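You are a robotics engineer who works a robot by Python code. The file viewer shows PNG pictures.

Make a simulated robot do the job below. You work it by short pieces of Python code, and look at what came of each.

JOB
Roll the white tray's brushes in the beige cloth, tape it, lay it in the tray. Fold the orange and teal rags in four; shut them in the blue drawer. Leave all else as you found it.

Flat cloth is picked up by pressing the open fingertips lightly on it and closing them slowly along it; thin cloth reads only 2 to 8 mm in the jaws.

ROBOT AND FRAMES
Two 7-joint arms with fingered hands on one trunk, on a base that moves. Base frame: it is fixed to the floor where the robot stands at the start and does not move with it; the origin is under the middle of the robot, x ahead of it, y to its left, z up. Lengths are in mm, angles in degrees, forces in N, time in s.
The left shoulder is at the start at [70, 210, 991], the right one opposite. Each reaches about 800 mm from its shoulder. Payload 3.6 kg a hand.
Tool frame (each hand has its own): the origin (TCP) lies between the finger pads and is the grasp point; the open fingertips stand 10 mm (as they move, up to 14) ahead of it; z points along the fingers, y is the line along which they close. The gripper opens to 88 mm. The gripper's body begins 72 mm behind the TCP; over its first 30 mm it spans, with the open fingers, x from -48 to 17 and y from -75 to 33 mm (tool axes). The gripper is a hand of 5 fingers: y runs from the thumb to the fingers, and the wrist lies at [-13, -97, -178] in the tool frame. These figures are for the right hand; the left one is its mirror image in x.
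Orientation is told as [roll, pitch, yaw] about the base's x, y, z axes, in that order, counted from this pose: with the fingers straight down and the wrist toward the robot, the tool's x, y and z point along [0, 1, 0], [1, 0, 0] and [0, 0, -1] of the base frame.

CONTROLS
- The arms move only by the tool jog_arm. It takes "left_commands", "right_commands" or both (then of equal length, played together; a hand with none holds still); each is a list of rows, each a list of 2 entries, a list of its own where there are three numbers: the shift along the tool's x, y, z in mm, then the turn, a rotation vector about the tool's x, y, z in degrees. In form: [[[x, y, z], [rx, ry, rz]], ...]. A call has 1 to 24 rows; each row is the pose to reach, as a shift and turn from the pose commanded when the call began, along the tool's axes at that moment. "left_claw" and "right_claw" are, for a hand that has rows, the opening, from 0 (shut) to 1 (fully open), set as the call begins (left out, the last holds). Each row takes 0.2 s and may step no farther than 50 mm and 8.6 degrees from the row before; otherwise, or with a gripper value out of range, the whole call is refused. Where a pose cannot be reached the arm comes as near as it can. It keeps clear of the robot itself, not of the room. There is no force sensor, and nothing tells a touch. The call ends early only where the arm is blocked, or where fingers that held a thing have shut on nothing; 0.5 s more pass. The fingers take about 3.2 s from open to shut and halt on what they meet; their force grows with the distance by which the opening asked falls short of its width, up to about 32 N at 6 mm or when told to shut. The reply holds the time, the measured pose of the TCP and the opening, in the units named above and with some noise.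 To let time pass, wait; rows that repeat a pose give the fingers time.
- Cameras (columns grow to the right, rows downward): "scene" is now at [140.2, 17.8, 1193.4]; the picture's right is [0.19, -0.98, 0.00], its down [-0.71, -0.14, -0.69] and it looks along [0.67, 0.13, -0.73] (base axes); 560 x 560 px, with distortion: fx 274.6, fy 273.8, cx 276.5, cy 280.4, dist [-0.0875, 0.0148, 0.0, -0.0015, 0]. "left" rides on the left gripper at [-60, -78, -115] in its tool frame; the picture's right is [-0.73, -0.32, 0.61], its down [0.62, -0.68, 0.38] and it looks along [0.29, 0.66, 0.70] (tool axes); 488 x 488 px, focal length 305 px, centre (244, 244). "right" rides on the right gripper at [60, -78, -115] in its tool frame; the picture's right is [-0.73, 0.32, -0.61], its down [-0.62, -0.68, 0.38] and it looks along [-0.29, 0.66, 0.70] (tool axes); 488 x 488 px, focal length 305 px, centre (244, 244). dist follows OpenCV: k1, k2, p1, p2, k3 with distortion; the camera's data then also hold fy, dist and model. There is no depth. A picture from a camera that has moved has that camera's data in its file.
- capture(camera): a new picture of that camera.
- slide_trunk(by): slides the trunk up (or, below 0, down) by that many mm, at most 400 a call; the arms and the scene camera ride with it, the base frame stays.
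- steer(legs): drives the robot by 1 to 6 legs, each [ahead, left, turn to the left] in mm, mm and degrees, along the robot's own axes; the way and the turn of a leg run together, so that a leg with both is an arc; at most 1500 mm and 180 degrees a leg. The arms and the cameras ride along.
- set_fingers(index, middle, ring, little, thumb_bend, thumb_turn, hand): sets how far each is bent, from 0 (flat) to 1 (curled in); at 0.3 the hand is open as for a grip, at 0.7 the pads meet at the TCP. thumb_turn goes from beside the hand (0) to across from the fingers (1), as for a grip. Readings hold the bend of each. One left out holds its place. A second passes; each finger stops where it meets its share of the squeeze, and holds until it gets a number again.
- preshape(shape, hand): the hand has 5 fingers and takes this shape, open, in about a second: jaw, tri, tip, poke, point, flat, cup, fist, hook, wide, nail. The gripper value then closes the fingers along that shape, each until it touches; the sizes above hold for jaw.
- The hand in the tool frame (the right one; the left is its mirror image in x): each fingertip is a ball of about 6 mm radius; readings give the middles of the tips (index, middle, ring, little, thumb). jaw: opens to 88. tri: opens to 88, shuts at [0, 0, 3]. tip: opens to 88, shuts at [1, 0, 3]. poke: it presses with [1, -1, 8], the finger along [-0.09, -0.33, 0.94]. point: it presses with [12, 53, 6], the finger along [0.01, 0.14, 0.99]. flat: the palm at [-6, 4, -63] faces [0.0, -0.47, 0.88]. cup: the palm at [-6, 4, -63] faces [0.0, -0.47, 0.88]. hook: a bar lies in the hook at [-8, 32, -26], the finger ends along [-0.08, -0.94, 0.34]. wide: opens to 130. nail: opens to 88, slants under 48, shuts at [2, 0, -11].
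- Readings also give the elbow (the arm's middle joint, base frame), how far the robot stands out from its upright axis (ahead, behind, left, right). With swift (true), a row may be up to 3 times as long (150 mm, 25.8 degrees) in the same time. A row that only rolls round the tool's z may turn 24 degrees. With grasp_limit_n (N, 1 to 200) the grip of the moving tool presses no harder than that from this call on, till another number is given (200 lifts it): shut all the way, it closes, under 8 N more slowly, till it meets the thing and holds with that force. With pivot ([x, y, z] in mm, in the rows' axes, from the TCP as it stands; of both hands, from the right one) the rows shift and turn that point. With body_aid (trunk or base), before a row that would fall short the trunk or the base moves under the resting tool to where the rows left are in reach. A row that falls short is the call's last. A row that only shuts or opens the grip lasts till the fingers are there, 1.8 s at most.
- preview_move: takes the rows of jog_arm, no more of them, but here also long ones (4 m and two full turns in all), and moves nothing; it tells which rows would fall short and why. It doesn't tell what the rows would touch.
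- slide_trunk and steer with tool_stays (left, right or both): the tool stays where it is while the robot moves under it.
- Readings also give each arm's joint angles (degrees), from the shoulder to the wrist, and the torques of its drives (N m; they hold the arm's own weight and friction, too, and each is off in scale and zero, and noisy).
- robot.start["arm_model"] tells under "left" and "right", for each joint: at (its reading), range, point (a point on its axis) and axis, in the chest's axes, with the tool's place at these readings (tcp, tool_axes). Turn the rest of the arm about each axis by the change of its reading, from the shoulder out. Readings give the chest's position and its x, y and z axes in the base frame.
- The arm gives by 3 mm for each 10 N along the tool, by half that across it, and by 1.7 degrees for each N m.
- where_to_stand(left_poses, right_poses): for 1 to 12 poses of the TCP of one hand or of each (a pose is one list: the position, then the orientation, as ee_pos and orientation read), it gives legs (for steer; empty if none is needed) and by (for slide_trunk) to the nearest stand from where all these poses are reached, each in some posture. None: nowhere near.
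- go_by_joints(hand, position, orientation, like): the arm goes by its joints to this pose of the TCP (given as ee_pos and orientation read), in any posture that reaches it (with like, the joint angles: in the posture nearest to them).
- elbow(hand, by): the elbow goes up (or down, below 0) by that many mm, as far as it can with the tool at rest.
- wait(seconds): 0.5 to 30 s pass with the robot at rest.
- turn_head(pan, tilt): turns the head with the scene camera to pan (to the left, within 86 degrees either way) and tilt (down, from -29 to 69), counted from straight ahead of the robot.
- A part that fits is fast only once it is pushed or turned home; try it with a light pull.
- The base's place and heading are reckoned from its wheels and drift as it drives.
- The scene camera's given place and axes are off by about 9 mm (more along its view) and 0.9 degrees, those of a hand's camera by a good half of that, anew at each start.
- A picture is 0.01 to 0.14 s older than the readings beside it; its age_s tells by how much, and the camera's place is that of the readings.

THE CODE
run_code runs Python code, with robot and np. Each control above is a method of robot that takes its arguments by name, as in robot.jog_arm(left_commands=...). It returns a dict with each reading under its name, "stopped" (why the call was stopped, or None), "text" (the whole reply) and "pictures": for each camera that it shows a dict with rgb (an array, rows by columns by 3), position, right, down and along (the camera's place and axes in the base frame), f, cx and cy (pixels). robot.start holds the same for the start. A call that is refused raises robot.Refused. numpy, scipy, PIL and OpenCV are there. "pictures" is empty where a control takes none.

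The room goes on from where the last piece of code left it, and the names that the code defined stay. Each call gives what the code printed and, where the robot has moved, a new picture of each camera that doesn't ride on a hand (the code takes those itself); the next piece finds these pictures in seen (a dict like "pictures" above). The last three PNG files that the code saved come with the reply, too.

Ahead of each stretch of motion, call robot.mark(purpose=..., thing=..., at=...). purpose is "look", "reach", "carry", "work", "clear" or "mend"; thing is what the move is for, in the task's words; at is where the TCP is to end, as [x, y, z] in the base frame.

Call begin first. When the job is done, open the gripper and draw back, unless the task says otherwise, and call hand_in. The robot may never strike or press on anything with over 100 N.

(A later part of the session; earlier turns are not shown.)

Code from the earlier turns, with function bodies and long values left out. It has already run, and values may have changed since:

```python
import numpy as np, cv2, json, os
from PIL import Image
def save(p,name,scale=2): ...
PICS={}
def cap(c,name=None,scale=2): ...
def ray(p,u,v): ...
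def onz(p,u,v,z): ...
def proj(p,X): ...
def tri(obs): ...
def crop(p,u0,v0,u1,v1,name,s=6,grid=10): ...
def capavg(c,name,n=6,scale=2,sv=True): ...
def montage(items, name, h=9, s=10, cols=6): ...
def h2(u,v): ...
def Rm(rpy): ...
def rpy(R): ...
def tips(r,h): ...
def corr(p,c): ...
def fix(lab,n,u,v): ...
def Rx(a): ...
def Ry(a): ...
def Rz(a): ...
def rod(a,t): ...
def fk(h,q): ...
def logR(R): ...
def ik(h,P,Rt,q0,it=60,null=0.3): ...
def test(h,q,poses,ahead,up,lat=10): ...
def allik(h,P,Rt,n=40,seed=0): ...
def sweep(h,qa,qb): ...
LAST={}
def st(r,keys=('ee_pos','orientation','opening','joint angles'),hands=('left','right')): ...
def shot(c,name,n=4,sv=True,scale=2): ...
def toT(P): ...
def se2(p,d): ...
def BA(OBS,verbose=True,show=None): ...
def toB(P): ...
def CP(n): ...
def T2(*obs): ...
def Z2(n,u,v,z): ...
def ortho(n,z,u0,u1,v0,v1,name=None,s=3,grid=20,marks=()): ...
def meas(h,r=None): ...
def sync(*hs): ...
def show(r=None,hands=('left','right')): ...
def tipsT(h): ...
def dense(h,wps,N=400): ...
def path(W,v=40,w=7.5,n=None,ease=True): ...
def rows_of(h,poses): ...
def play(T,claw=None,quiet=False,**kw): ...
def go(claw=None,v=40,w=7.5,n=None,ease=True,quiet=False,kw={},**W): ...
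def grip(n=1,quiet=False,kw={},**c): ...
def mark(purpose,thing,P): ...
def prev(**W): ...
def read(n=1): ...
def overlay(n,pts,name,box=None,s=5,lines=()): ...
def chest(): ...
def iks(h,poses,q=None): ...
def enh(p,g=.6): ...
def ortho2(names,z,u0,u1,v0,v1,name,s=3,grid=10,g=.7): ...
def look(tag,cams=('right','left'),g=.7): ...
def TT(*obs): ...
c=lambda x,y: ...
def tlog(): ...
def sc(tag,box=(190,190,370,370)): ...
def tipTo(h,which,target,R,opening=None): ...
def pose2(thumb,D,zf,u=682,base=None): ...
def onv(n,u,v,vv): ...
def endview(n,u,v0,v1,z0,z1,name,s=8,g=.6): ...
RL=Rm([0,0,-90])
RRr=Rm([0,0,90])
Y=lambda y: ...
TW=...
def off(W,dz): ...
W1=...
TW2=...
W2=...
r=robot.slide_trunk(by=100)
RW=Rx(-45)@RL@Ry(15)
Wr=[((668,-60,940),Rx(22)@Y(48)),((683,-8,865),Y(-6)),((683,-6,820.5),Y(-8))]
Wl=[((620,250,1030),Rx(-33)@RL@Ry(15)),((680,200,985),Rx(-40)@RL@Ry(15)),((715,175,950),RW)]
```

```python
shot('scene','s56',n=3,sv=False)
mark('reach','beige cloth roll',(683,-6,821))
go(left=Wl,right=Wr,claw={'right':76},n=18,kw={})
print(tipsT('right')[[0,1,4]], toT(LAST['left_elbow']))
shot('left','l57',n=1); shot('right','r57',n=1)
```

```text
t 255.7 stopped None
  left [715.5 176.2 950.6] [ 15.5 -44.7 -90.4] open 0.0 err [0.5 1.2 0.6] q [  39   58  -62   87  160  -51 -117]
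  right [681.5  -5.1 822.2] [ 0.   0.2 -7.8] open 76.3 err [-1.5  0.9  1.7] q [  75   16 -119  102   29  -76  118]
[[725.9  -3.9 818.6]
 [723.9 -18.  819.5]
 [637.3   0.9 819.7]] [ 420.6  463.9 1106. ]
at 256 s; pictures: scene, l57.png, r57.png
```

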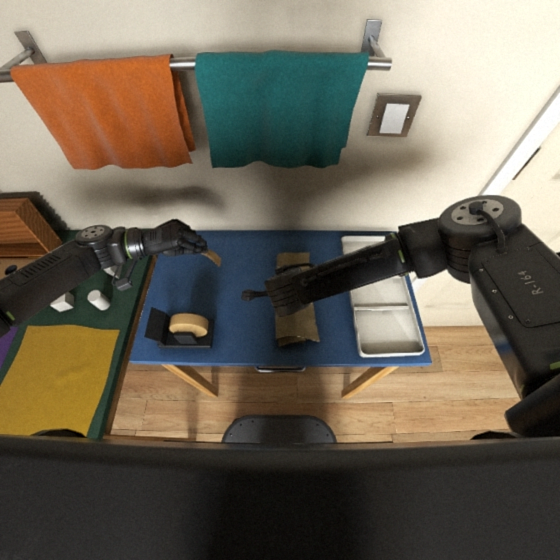

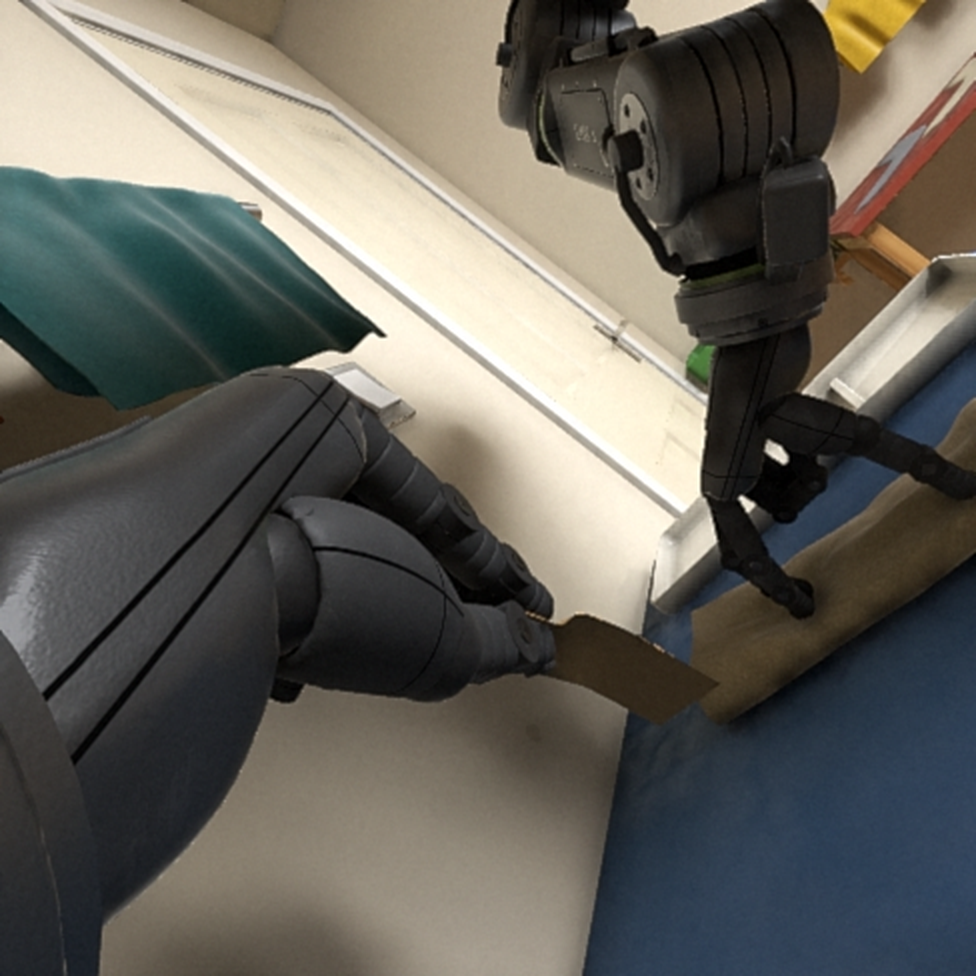

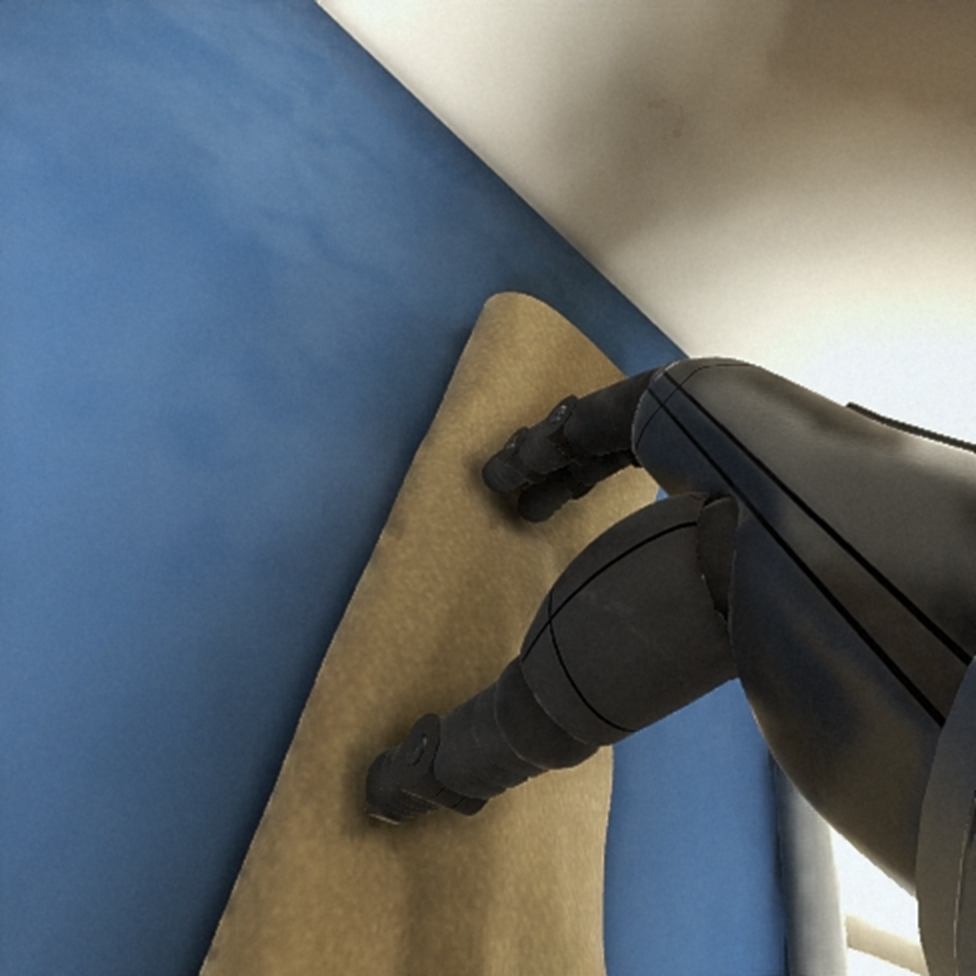

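```python
mark('work','beige cloth roll',(700,-72,821))
go(right=TW[1:3],n=10)
print(tipsT('right')[[0,1,4]], toT(LAST['right_elbow']))
shot('left','l58',n=1); shot('right','r58',n=1)
```

```text
t 258.3 stopped None
  right [686.8  -6.9 822.1] [ 0.1  0.2 52.3] open 75.8 err [-1.2  0.1  1.6] q [  86   23 -131   99   26  -24   73]
[[707.8  32.2 818.6]
 [719.   23.3 819.4]
 [659.3 -42.4 819.8]] [ 581.8 -301.2 1199. ]
at 258 s; pictures: scene, l58.png, r58.png
```

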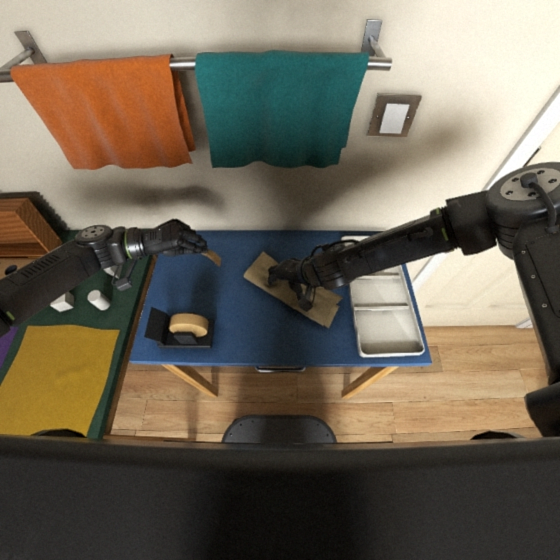

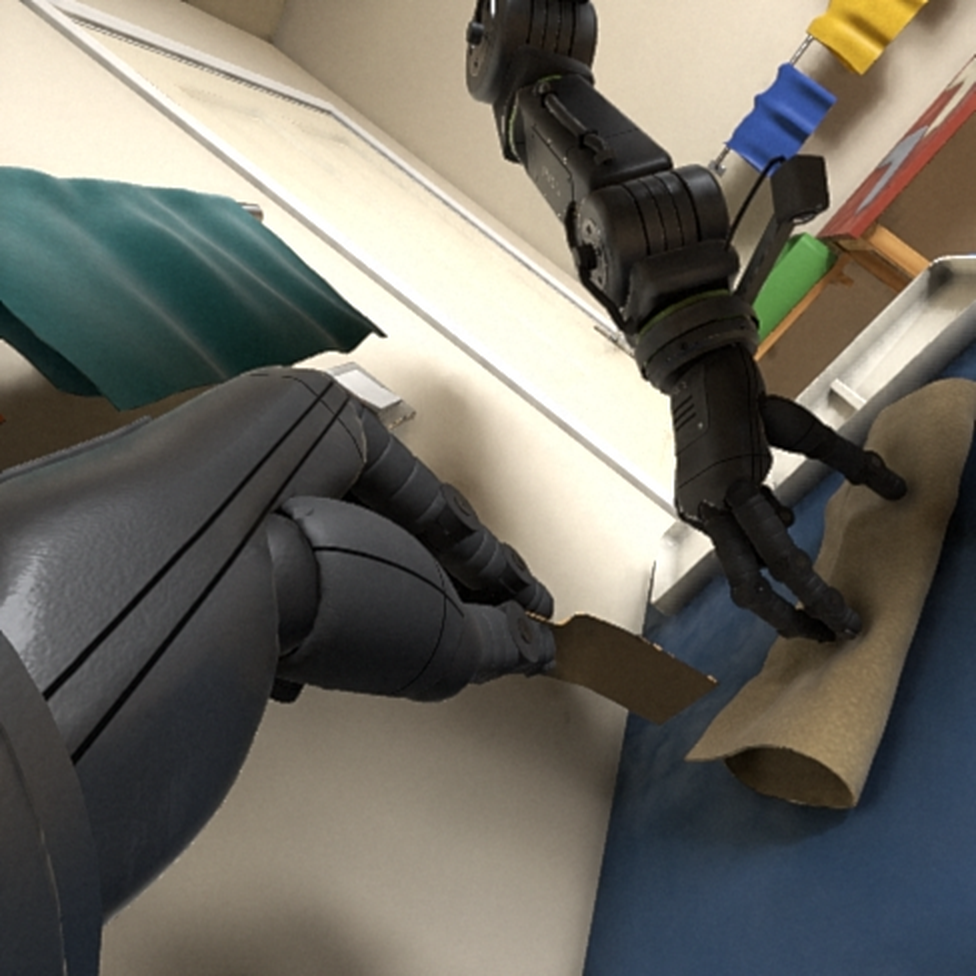

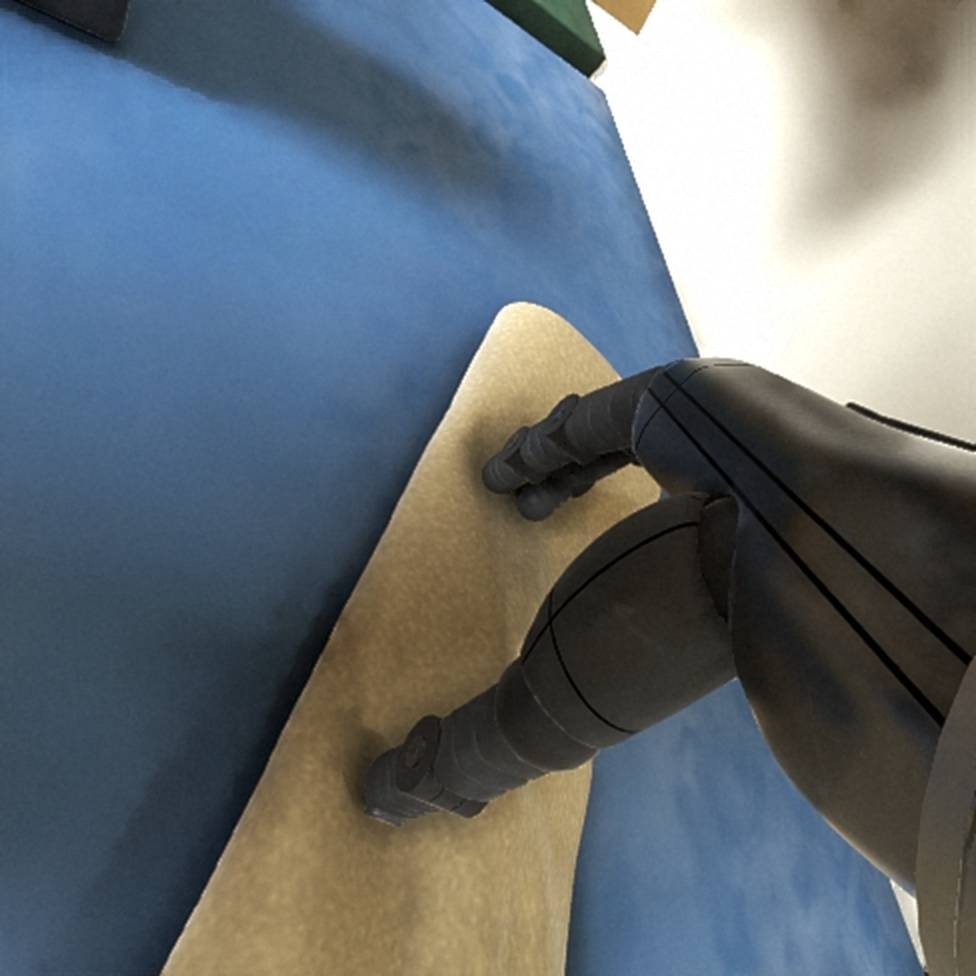

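```python
TW3=[((692,-8,820.5),Y(82)),((696,-15,820.5),Y(114)),((699,-40,820.5),Y(146)),((700,-72,820.5),Y(176))]
t=prev(right=TW3).split('\n')[0]; print(t)
if 'every' in t:
    go(right=TW3,n=22)
    print(tipsT('right')[[0,1,4]], toT(LAST['right_elbow']))
    shot('left','l59',n=1); shot('right','r59',n=1); shot('scene','s59',n=1,sv=False)
```

```text
every row is in reach
t 263.5 stopped None
  right [699.6 -71.7 822.4] [  0.2  -0.1 176.3] open 64.4 err [-0.4  0.3  1.9] q [  82    1 -139   47  -34   80   31]
[[660.6 -76.7 818.5]
 [664.  -62.3 820.1]
 [733.1 -72.8 819.1]] [ 595.2 -187.5 1177. ]
at 265 s; pictures: scene, l59.png, r59.png
```

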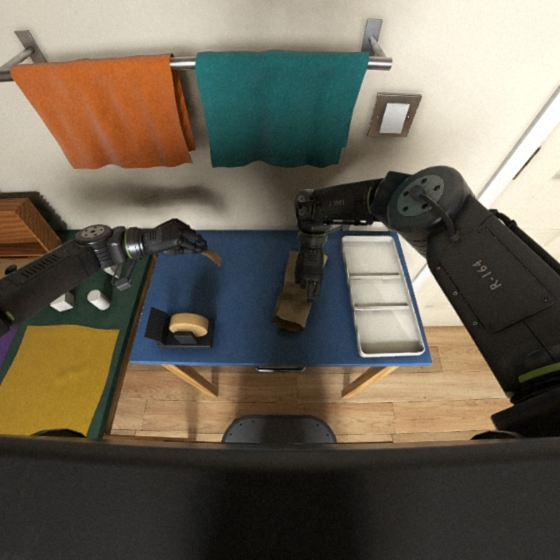

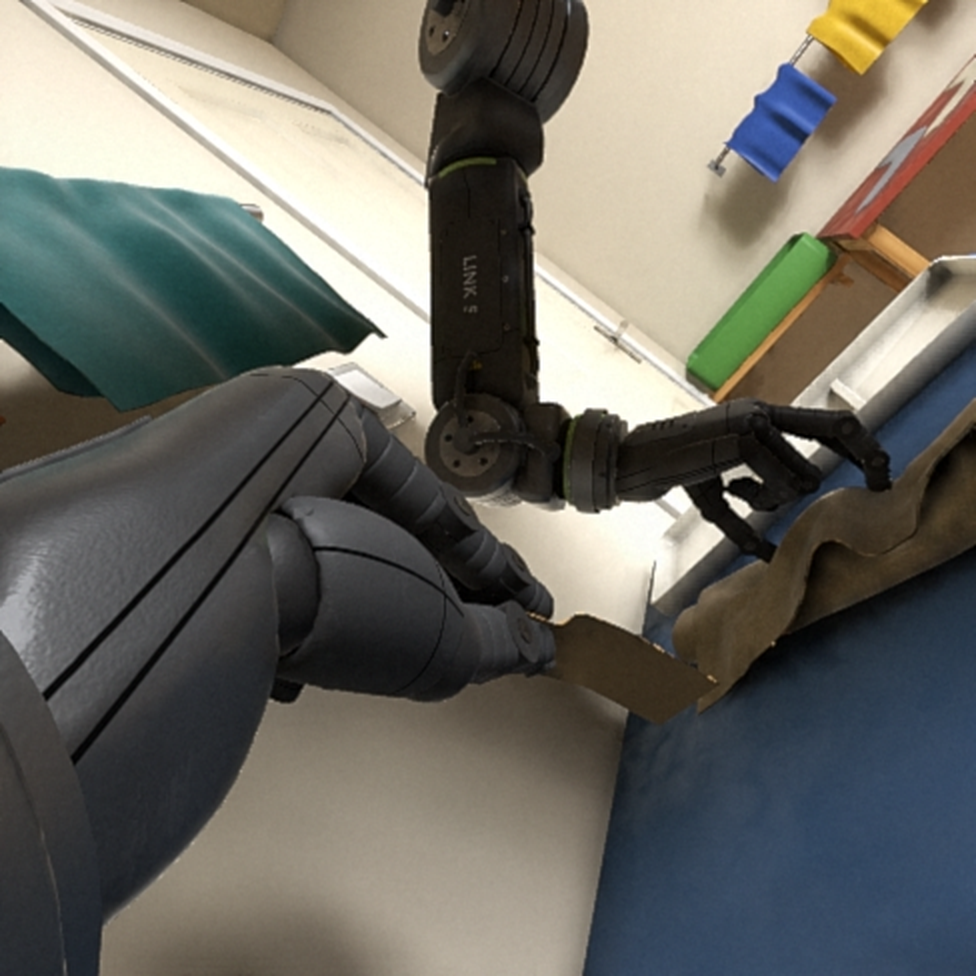

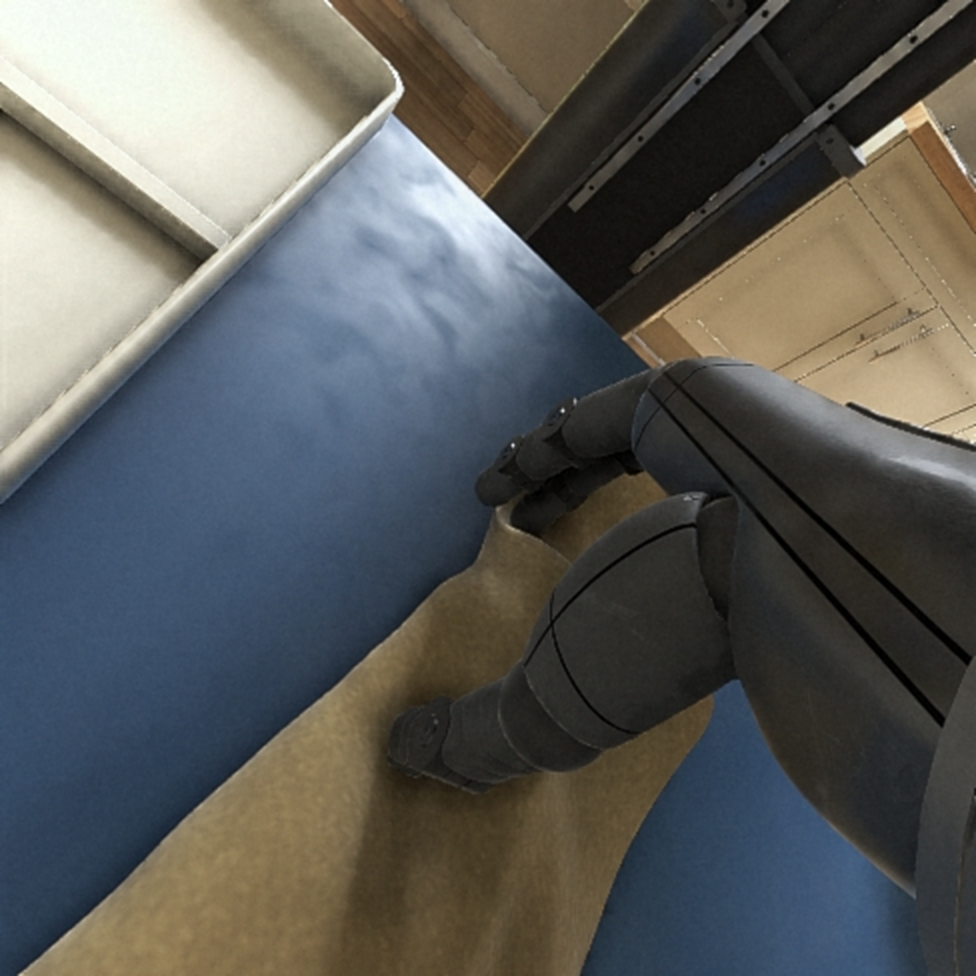

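```python
ortho2(['l59','r59','s59'],818,540,860,-120,30,'o1.png',s=3)
Image.fromarray(enh(PICS['l59'],.55)['rgb']).crop((310,180,488,370)).resize((1068,1140),Image.BICUBIC).save('m1.png')
Image.fromarray(enh(PICS['s59'],.6)['rgb']).crop((250,235,350,345)).resize((900,990),Image.BICUBIC).save('m2.png')
```

```text
at 265 s; pictures: o1.png, m1.png, m2.png
```

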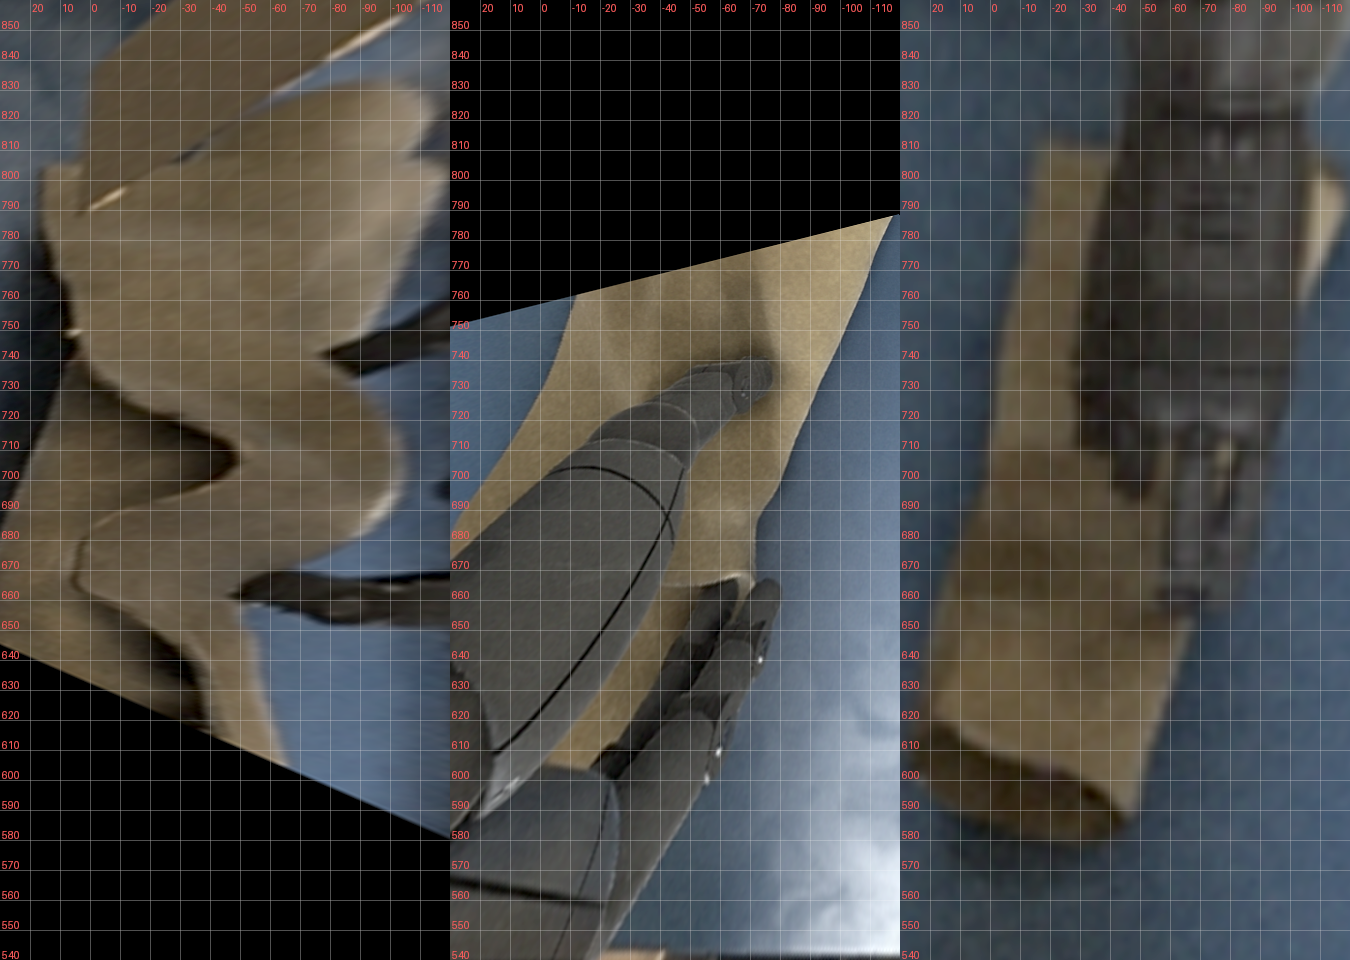

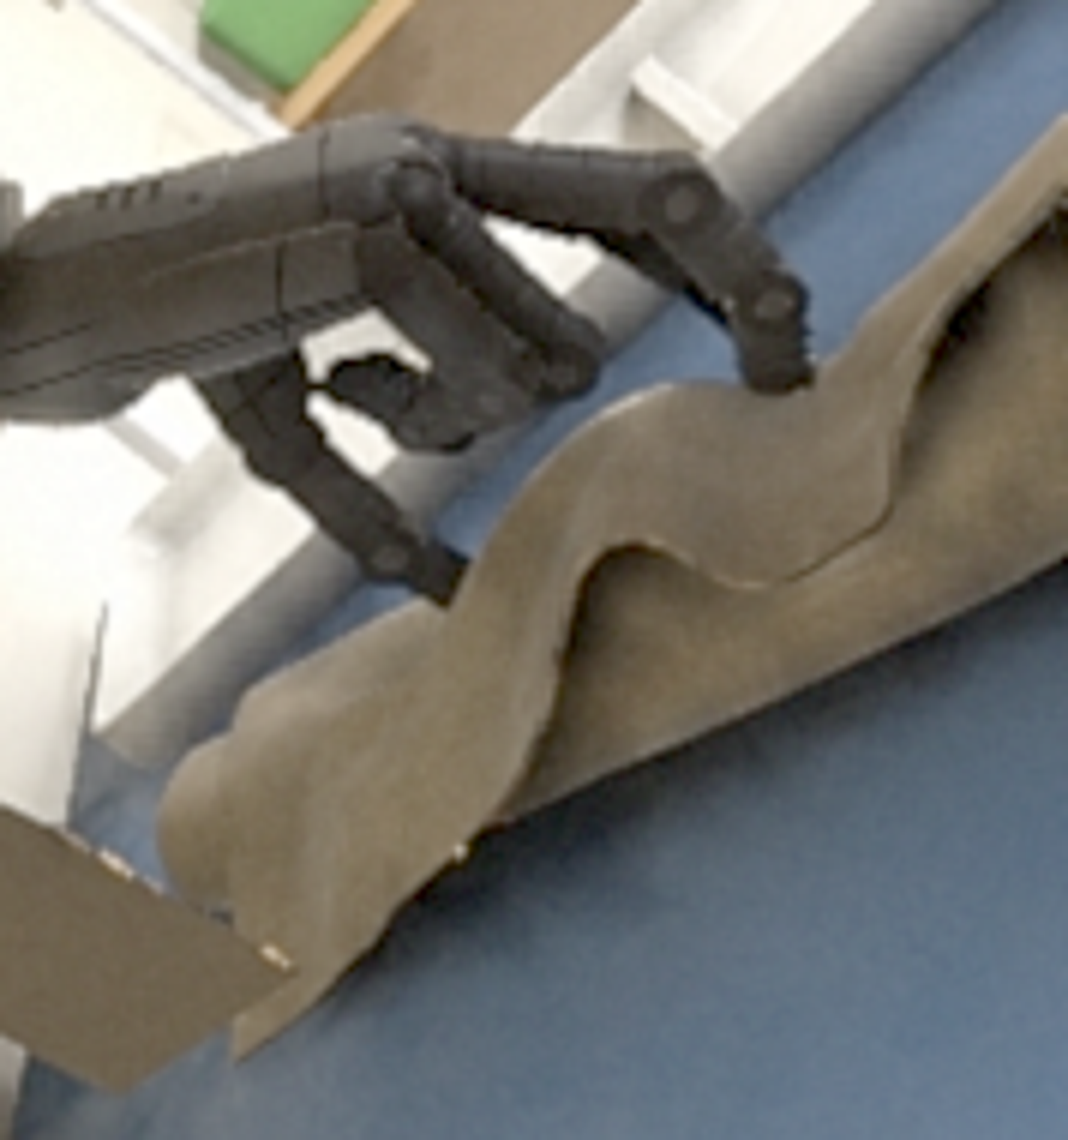

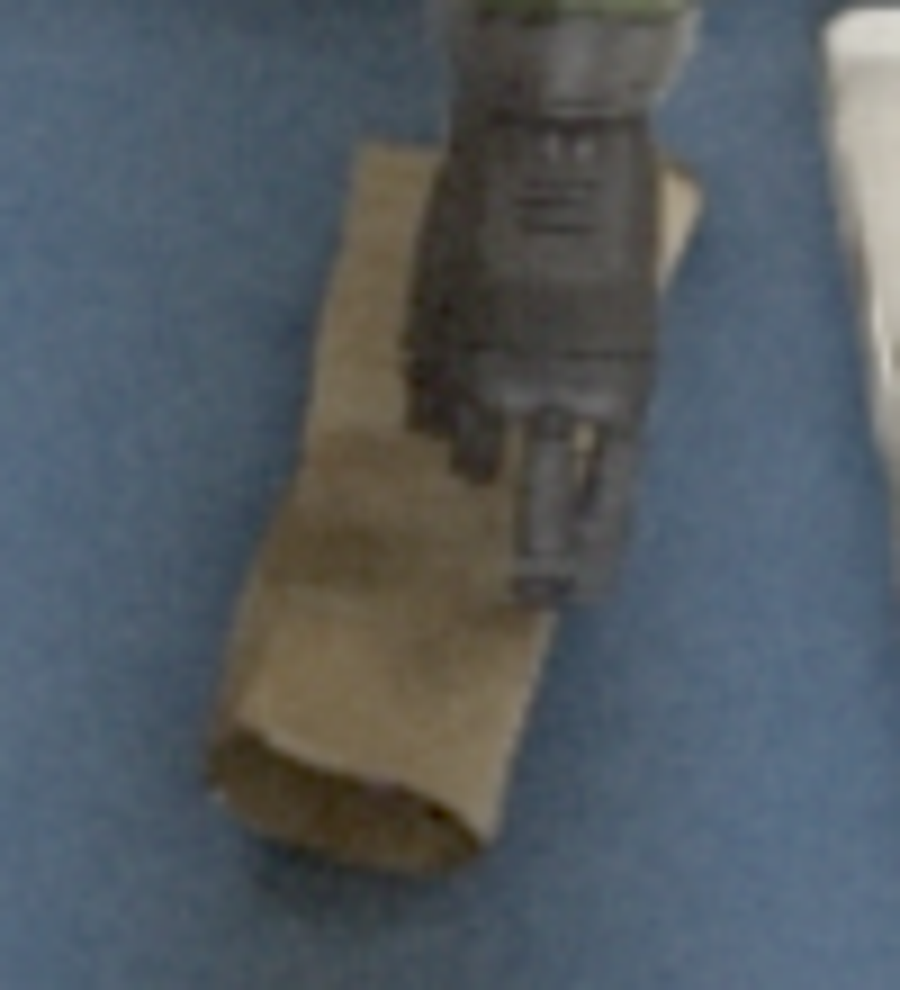

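```python
Wb=[((700,-72,845),Y(174)),((695,-85,880),Y(150)),((690,-100,895),Rx(6)@Y(112)),((680,-110,895),Rz(-15)@Rx(15)@RRr)]
t=prev(right=Wb).split('\n')[0]; print(t)
if 'every' in t:
    mark('clear','beige cloth roll',Wb[-1][0])
    go(right=Wb,n=17,claw={'right':60})
    print(toT(LAST['right_elbow']))
    shot('left','l60',n=2); shot('right','r60',n=2); shot('scene','s60',n=2,sv=False)
    ortho2(['l60','r60','s60'],818,540,860,-130,40,'o1.png',s=3)
```

```text
every row is in reach
STOPPED stopped in row 4 (right hand): the held thing left the tool; the commanded pose is now the measured one
t 265.6 stopped stopped in row 4 (right hand): the held thing left the tool; the commanded pose is now the measured one
  right [696.8 -78.9 871.4] [  0.2   0.1 160.8] open 58.5 err [ 16.8  31.1 -23.6] q [  89   12 -132   63  -35   75   48]
Traceback (most recent call last):
  File "code107", line 5, in <module>
    go(right=Wb,n=17,claw={'right':60})
    ~~^^^^^^^^^^^^^^^^^^^^^^^^^^^^^^^^^
  File "code19", line 57, in go
    def go(claw=None,v=40,w=7.5,n=None,ease=True,quiet=False,kw={},**W): return play(path(W,v,w,n,ease),claw,quiet,**kw)
                                                                                ~~~~^^^^^^^^^^^^^^^^^^^^^^^^^^^^^^^^^^^^
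  File "code19", line 54, in play
    print('STOPPED',r['stopped']); show(r,list(T)); sync(*T); raise RuntimeError(r['stopped'])
                                                              ^^^^^^^^^^^^^^^^^^^^^^^^^^^^^^^^
RuntimeError: stopped in row 4 (right hand): the held thing left the tool; the commanded pose is now the measured one
at 266 s; pictures: scene
```

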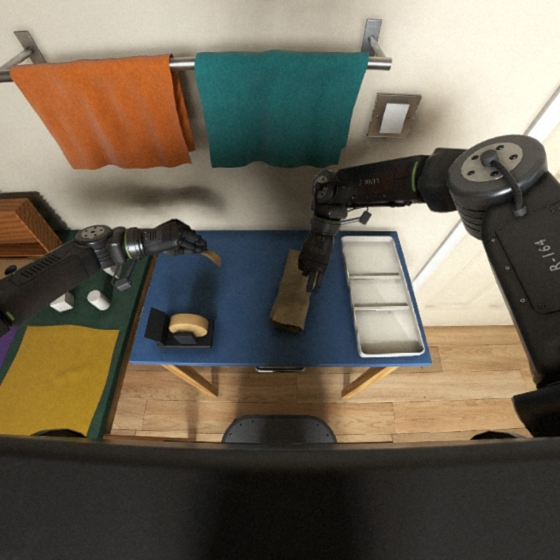

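```python
Wb=Wb[2:]
t=prev(right=Wb).split('\n')[0]; print(t)
if 'every' in t:
    go(right=Wb,n=13,claw={'right':60})
    print(toT(LAST['right_elbow']))
    shot('left','l60',n=2); shot('right','r60',n=2); shot('scene','s60',n=2,sv=False)
    ortho2(['l60','r60','s60'],818,540,860,-130,40,'o1.png',s=3)
```

```text
every row is in reach
t 268.6 stopped None
  right [ 680.  -111.   895.2] [  0.2 -15.1  75.1] open 59.0 err [-0.  -1.   0.2] q [  88   52 -126  104  -26   15   93]
[ 501.1 -428.4 1217. ]
at 269 s; pictures: scene, l60.png, r60.png, o1.png
```

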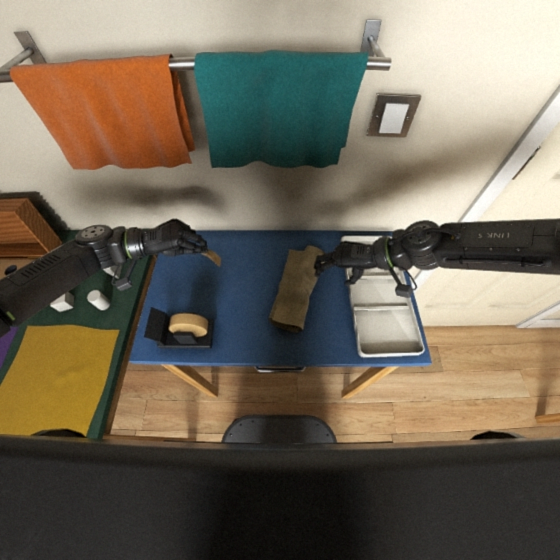

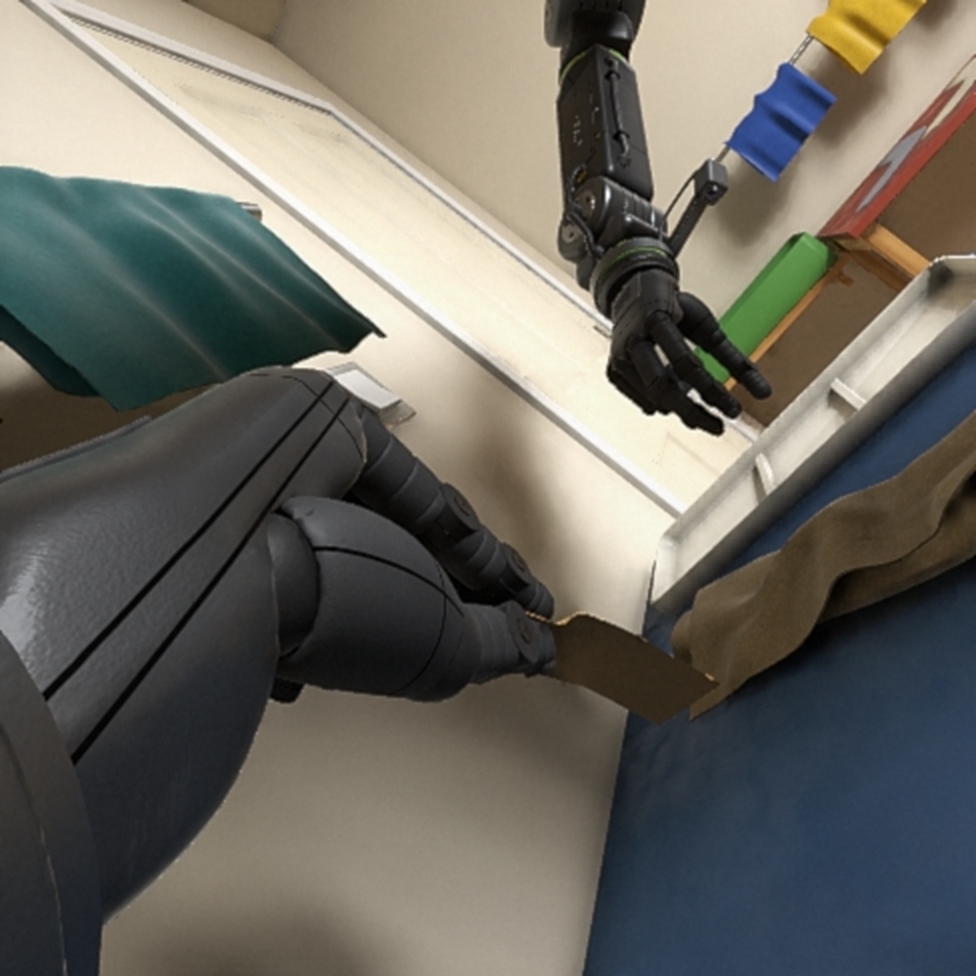

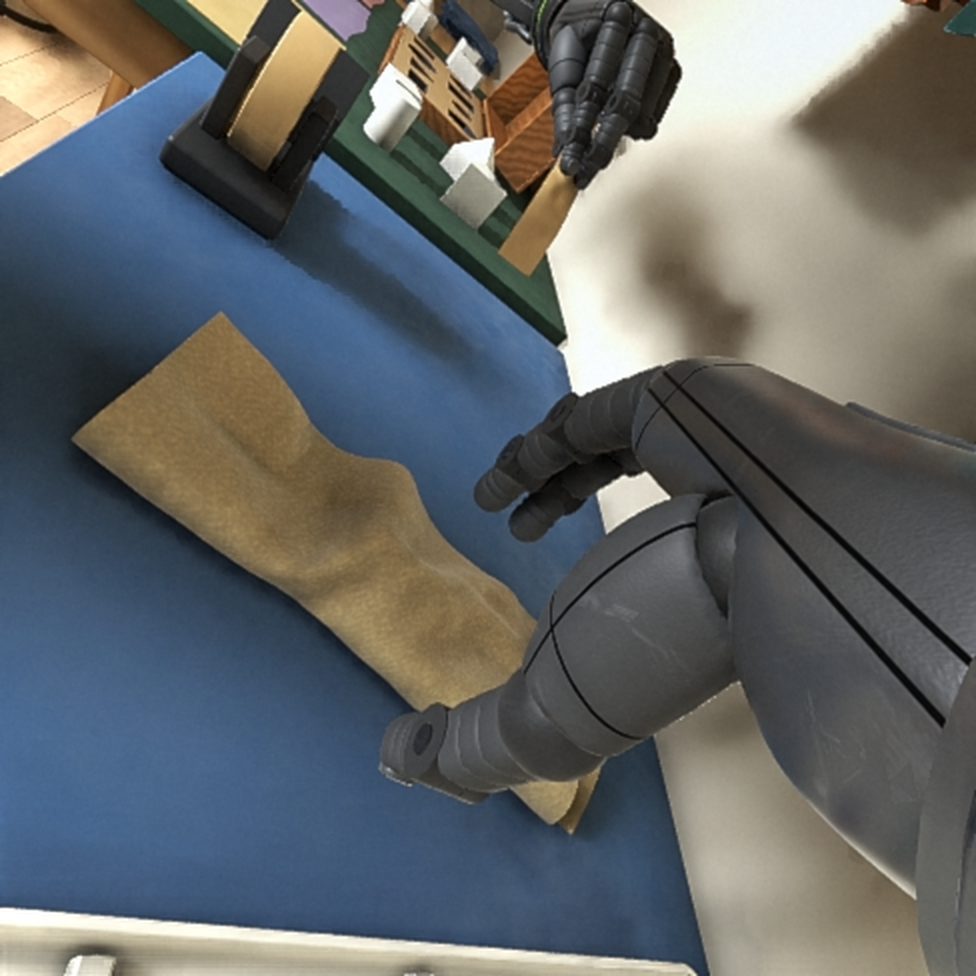

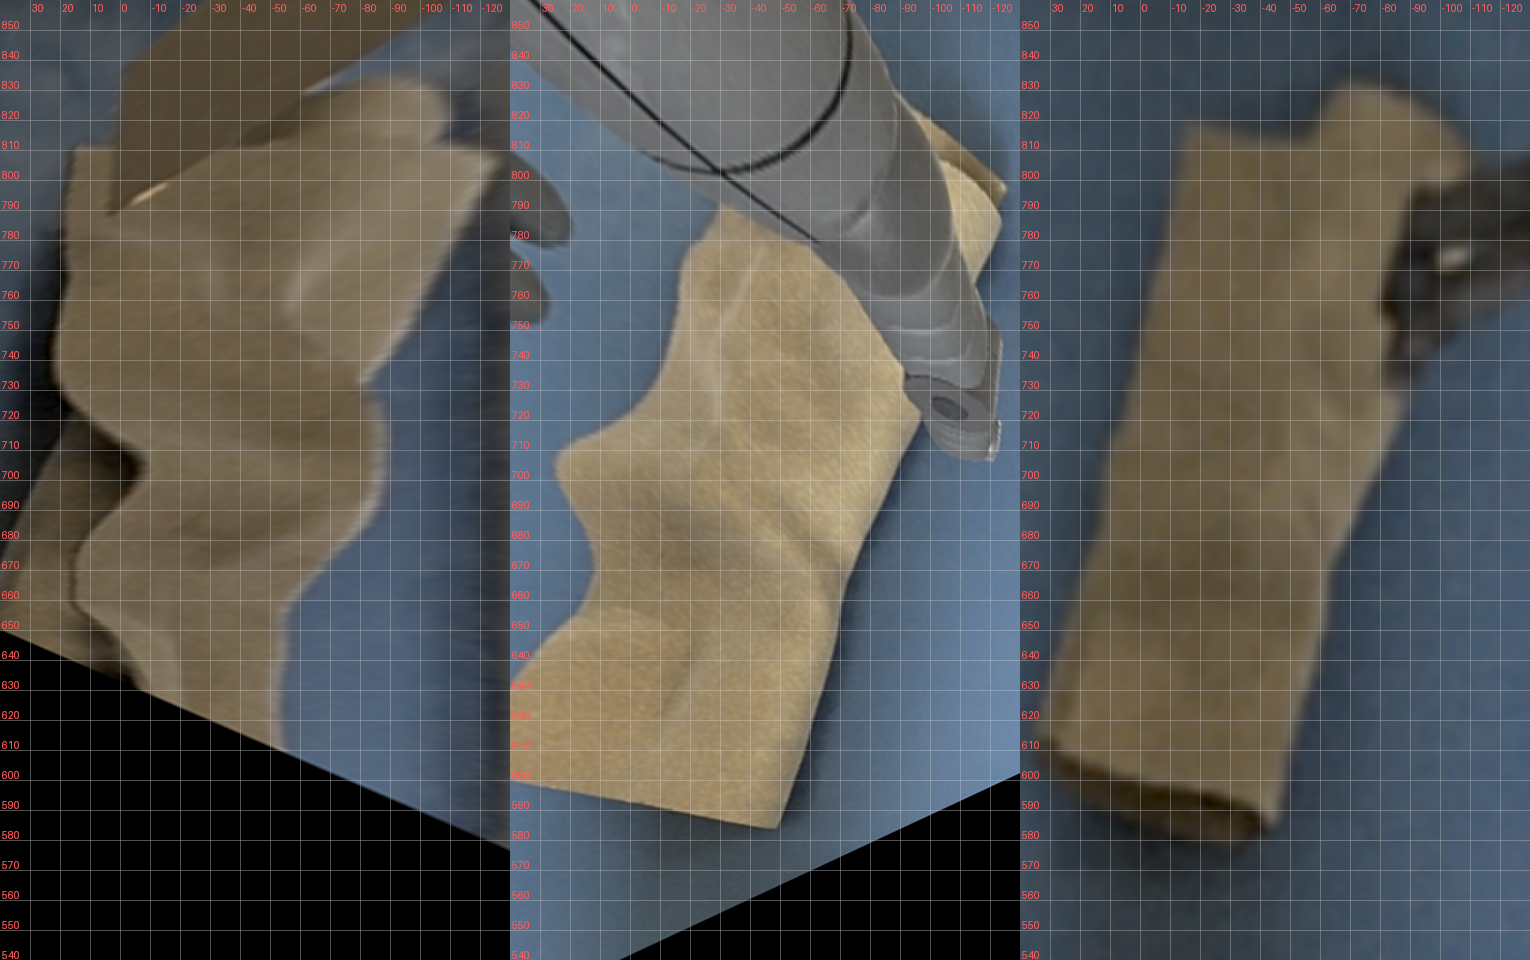

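```python
c1=T2(('l60',718,685),('r60',499,252)); c2=T2(('l60',658,722),('r60',529,275)); print(c1,c2)
pL,RLm=meas('left'); e=(c1[0]+c2[0])/2; print('tip in tool',(e-pL)@RLm, 'rel',e-pL,'across',(c2[0]-c1[0]))
print(tipsT('left')[[0,1,4]])
AY=-18; O=np.array([690,-35,0.]); RA=Rz(AY)
def ab(a,b,z): return O+RA@np.array([a,b,z])
def toab(P): return (np.array(P)-O)@RA
RK=lambda t,ry=15: RA@Rx(t)@RL@Ry(ry)
Wt=[(ab(33,70,905),RK(-50)),(ab(33,42,876),RK(-52)),(ab(33,56,850),RK(-50)),(ab(33,63,826),RK(-45))]
print(prev(left=Wt).split('\n')[0])
iks('left',Wt)
print(toT(LAST['left_elbow']))
```

```text
(array([710.3, 149.7, 892.4]), [0.4, 0.4]) (array([733.1, 148.7, 894.2]), [0.3, 0.3])
tip in tool [ -9.7 -21.9  59. ] rel [  6.2 -26.3 -57.7] across [22.8 -1.   1.8]
[[713.6 172.6 949.9]
 [724.  174.1 949.4]
 [718.2 178.2 943.8]]
every row is in reach
   left [743.   21.4 905. ] q [  39.   17.  -41.   52.  127.  -78. -111.] err 0.0 0.0 elbow [ 499.  290. 1024.] wrist [771. 219. 943.]
   left [734.4  -5.3 876. ] q [  39.   11.  -40.   43.  126.  -79. -117.] err 0.0 0.0 elbow [ 500.  260. 1017.] wrist [763. 193. 907.]
   left [738.7   8.1 850. ] q [  43.   10.  -49.   32.  134.  -81. -125.] err 0.0 0.0 elbow [ 516.  253. 1032.] wrist [767. 205. 888.]
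   left [740.9  14.7 826. ] q [  45.    8.  -50.   26.  130.  -81. -128.] err 0.0 0.0 elbow [ 522.  242. 1037.] wrist [768. 208. 881.]
[ 420.6  463.9 1105. ]
at 269 s; pictures: scene
```

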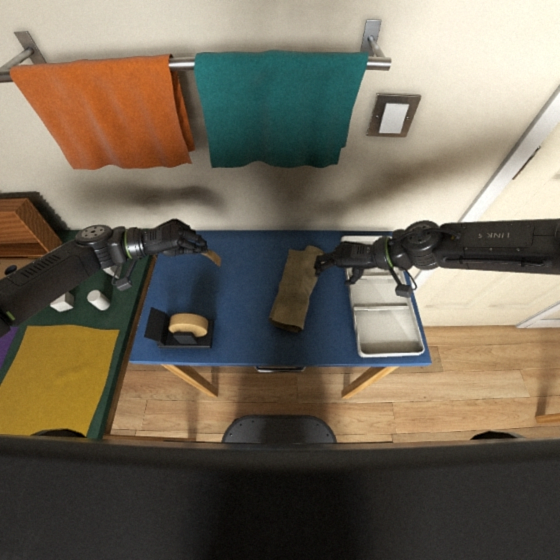

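```python
RA2=Rz(-13)
RK=lambda t,ry=15: RA2@Rx(t)@RL@Ry(ry)
RP=lambda t: RA@Rx(t)@RRr
tipoff=RA2@np.array([6.2,-26.3,-57.7])
T0=ab(28,6,828)
H=T0+[0,0,10]-tipoff; print(H,toab(H))
mark('carry','tape strip',H)
go(left=[((727,80,925),Rz(-7)@RW),(H,RK(-45))],right=[(ab(20,-62,885),RP(20)),(ab(28,-40,872),RP(25))],claw={'right':0},n=11)
shot('left','l61',n=2); shot('right','r61',n=2); shot('scene','s61',n=2,sv=False)
Image.fromarray(enh(PICS['s61'],.6)['rgb']).crop((240,225,350,345)).resize((880,960),Image.BICUBIC).save('m2.png')
```

```text
[718.4 -10.9 895.7] [ 19.5  31.7 895.7]
t 272.1 stopped None
  left [718.9  -9.  896.2] [  15.3  -44.6 -103.1] open 0.0 err [0.6 1.9 0.5] q [  39   26  -59   71  136  -54 -109]
  right [703.9 -82.2 872.1] [  0.1 -25.   71.7] open 0.0 err [-0.4 -0.5  0.1] q [  66   51 -104   96  -19   17   79]
at 273 s; pictures: scene, l61.png, r61.png, m2.png
```

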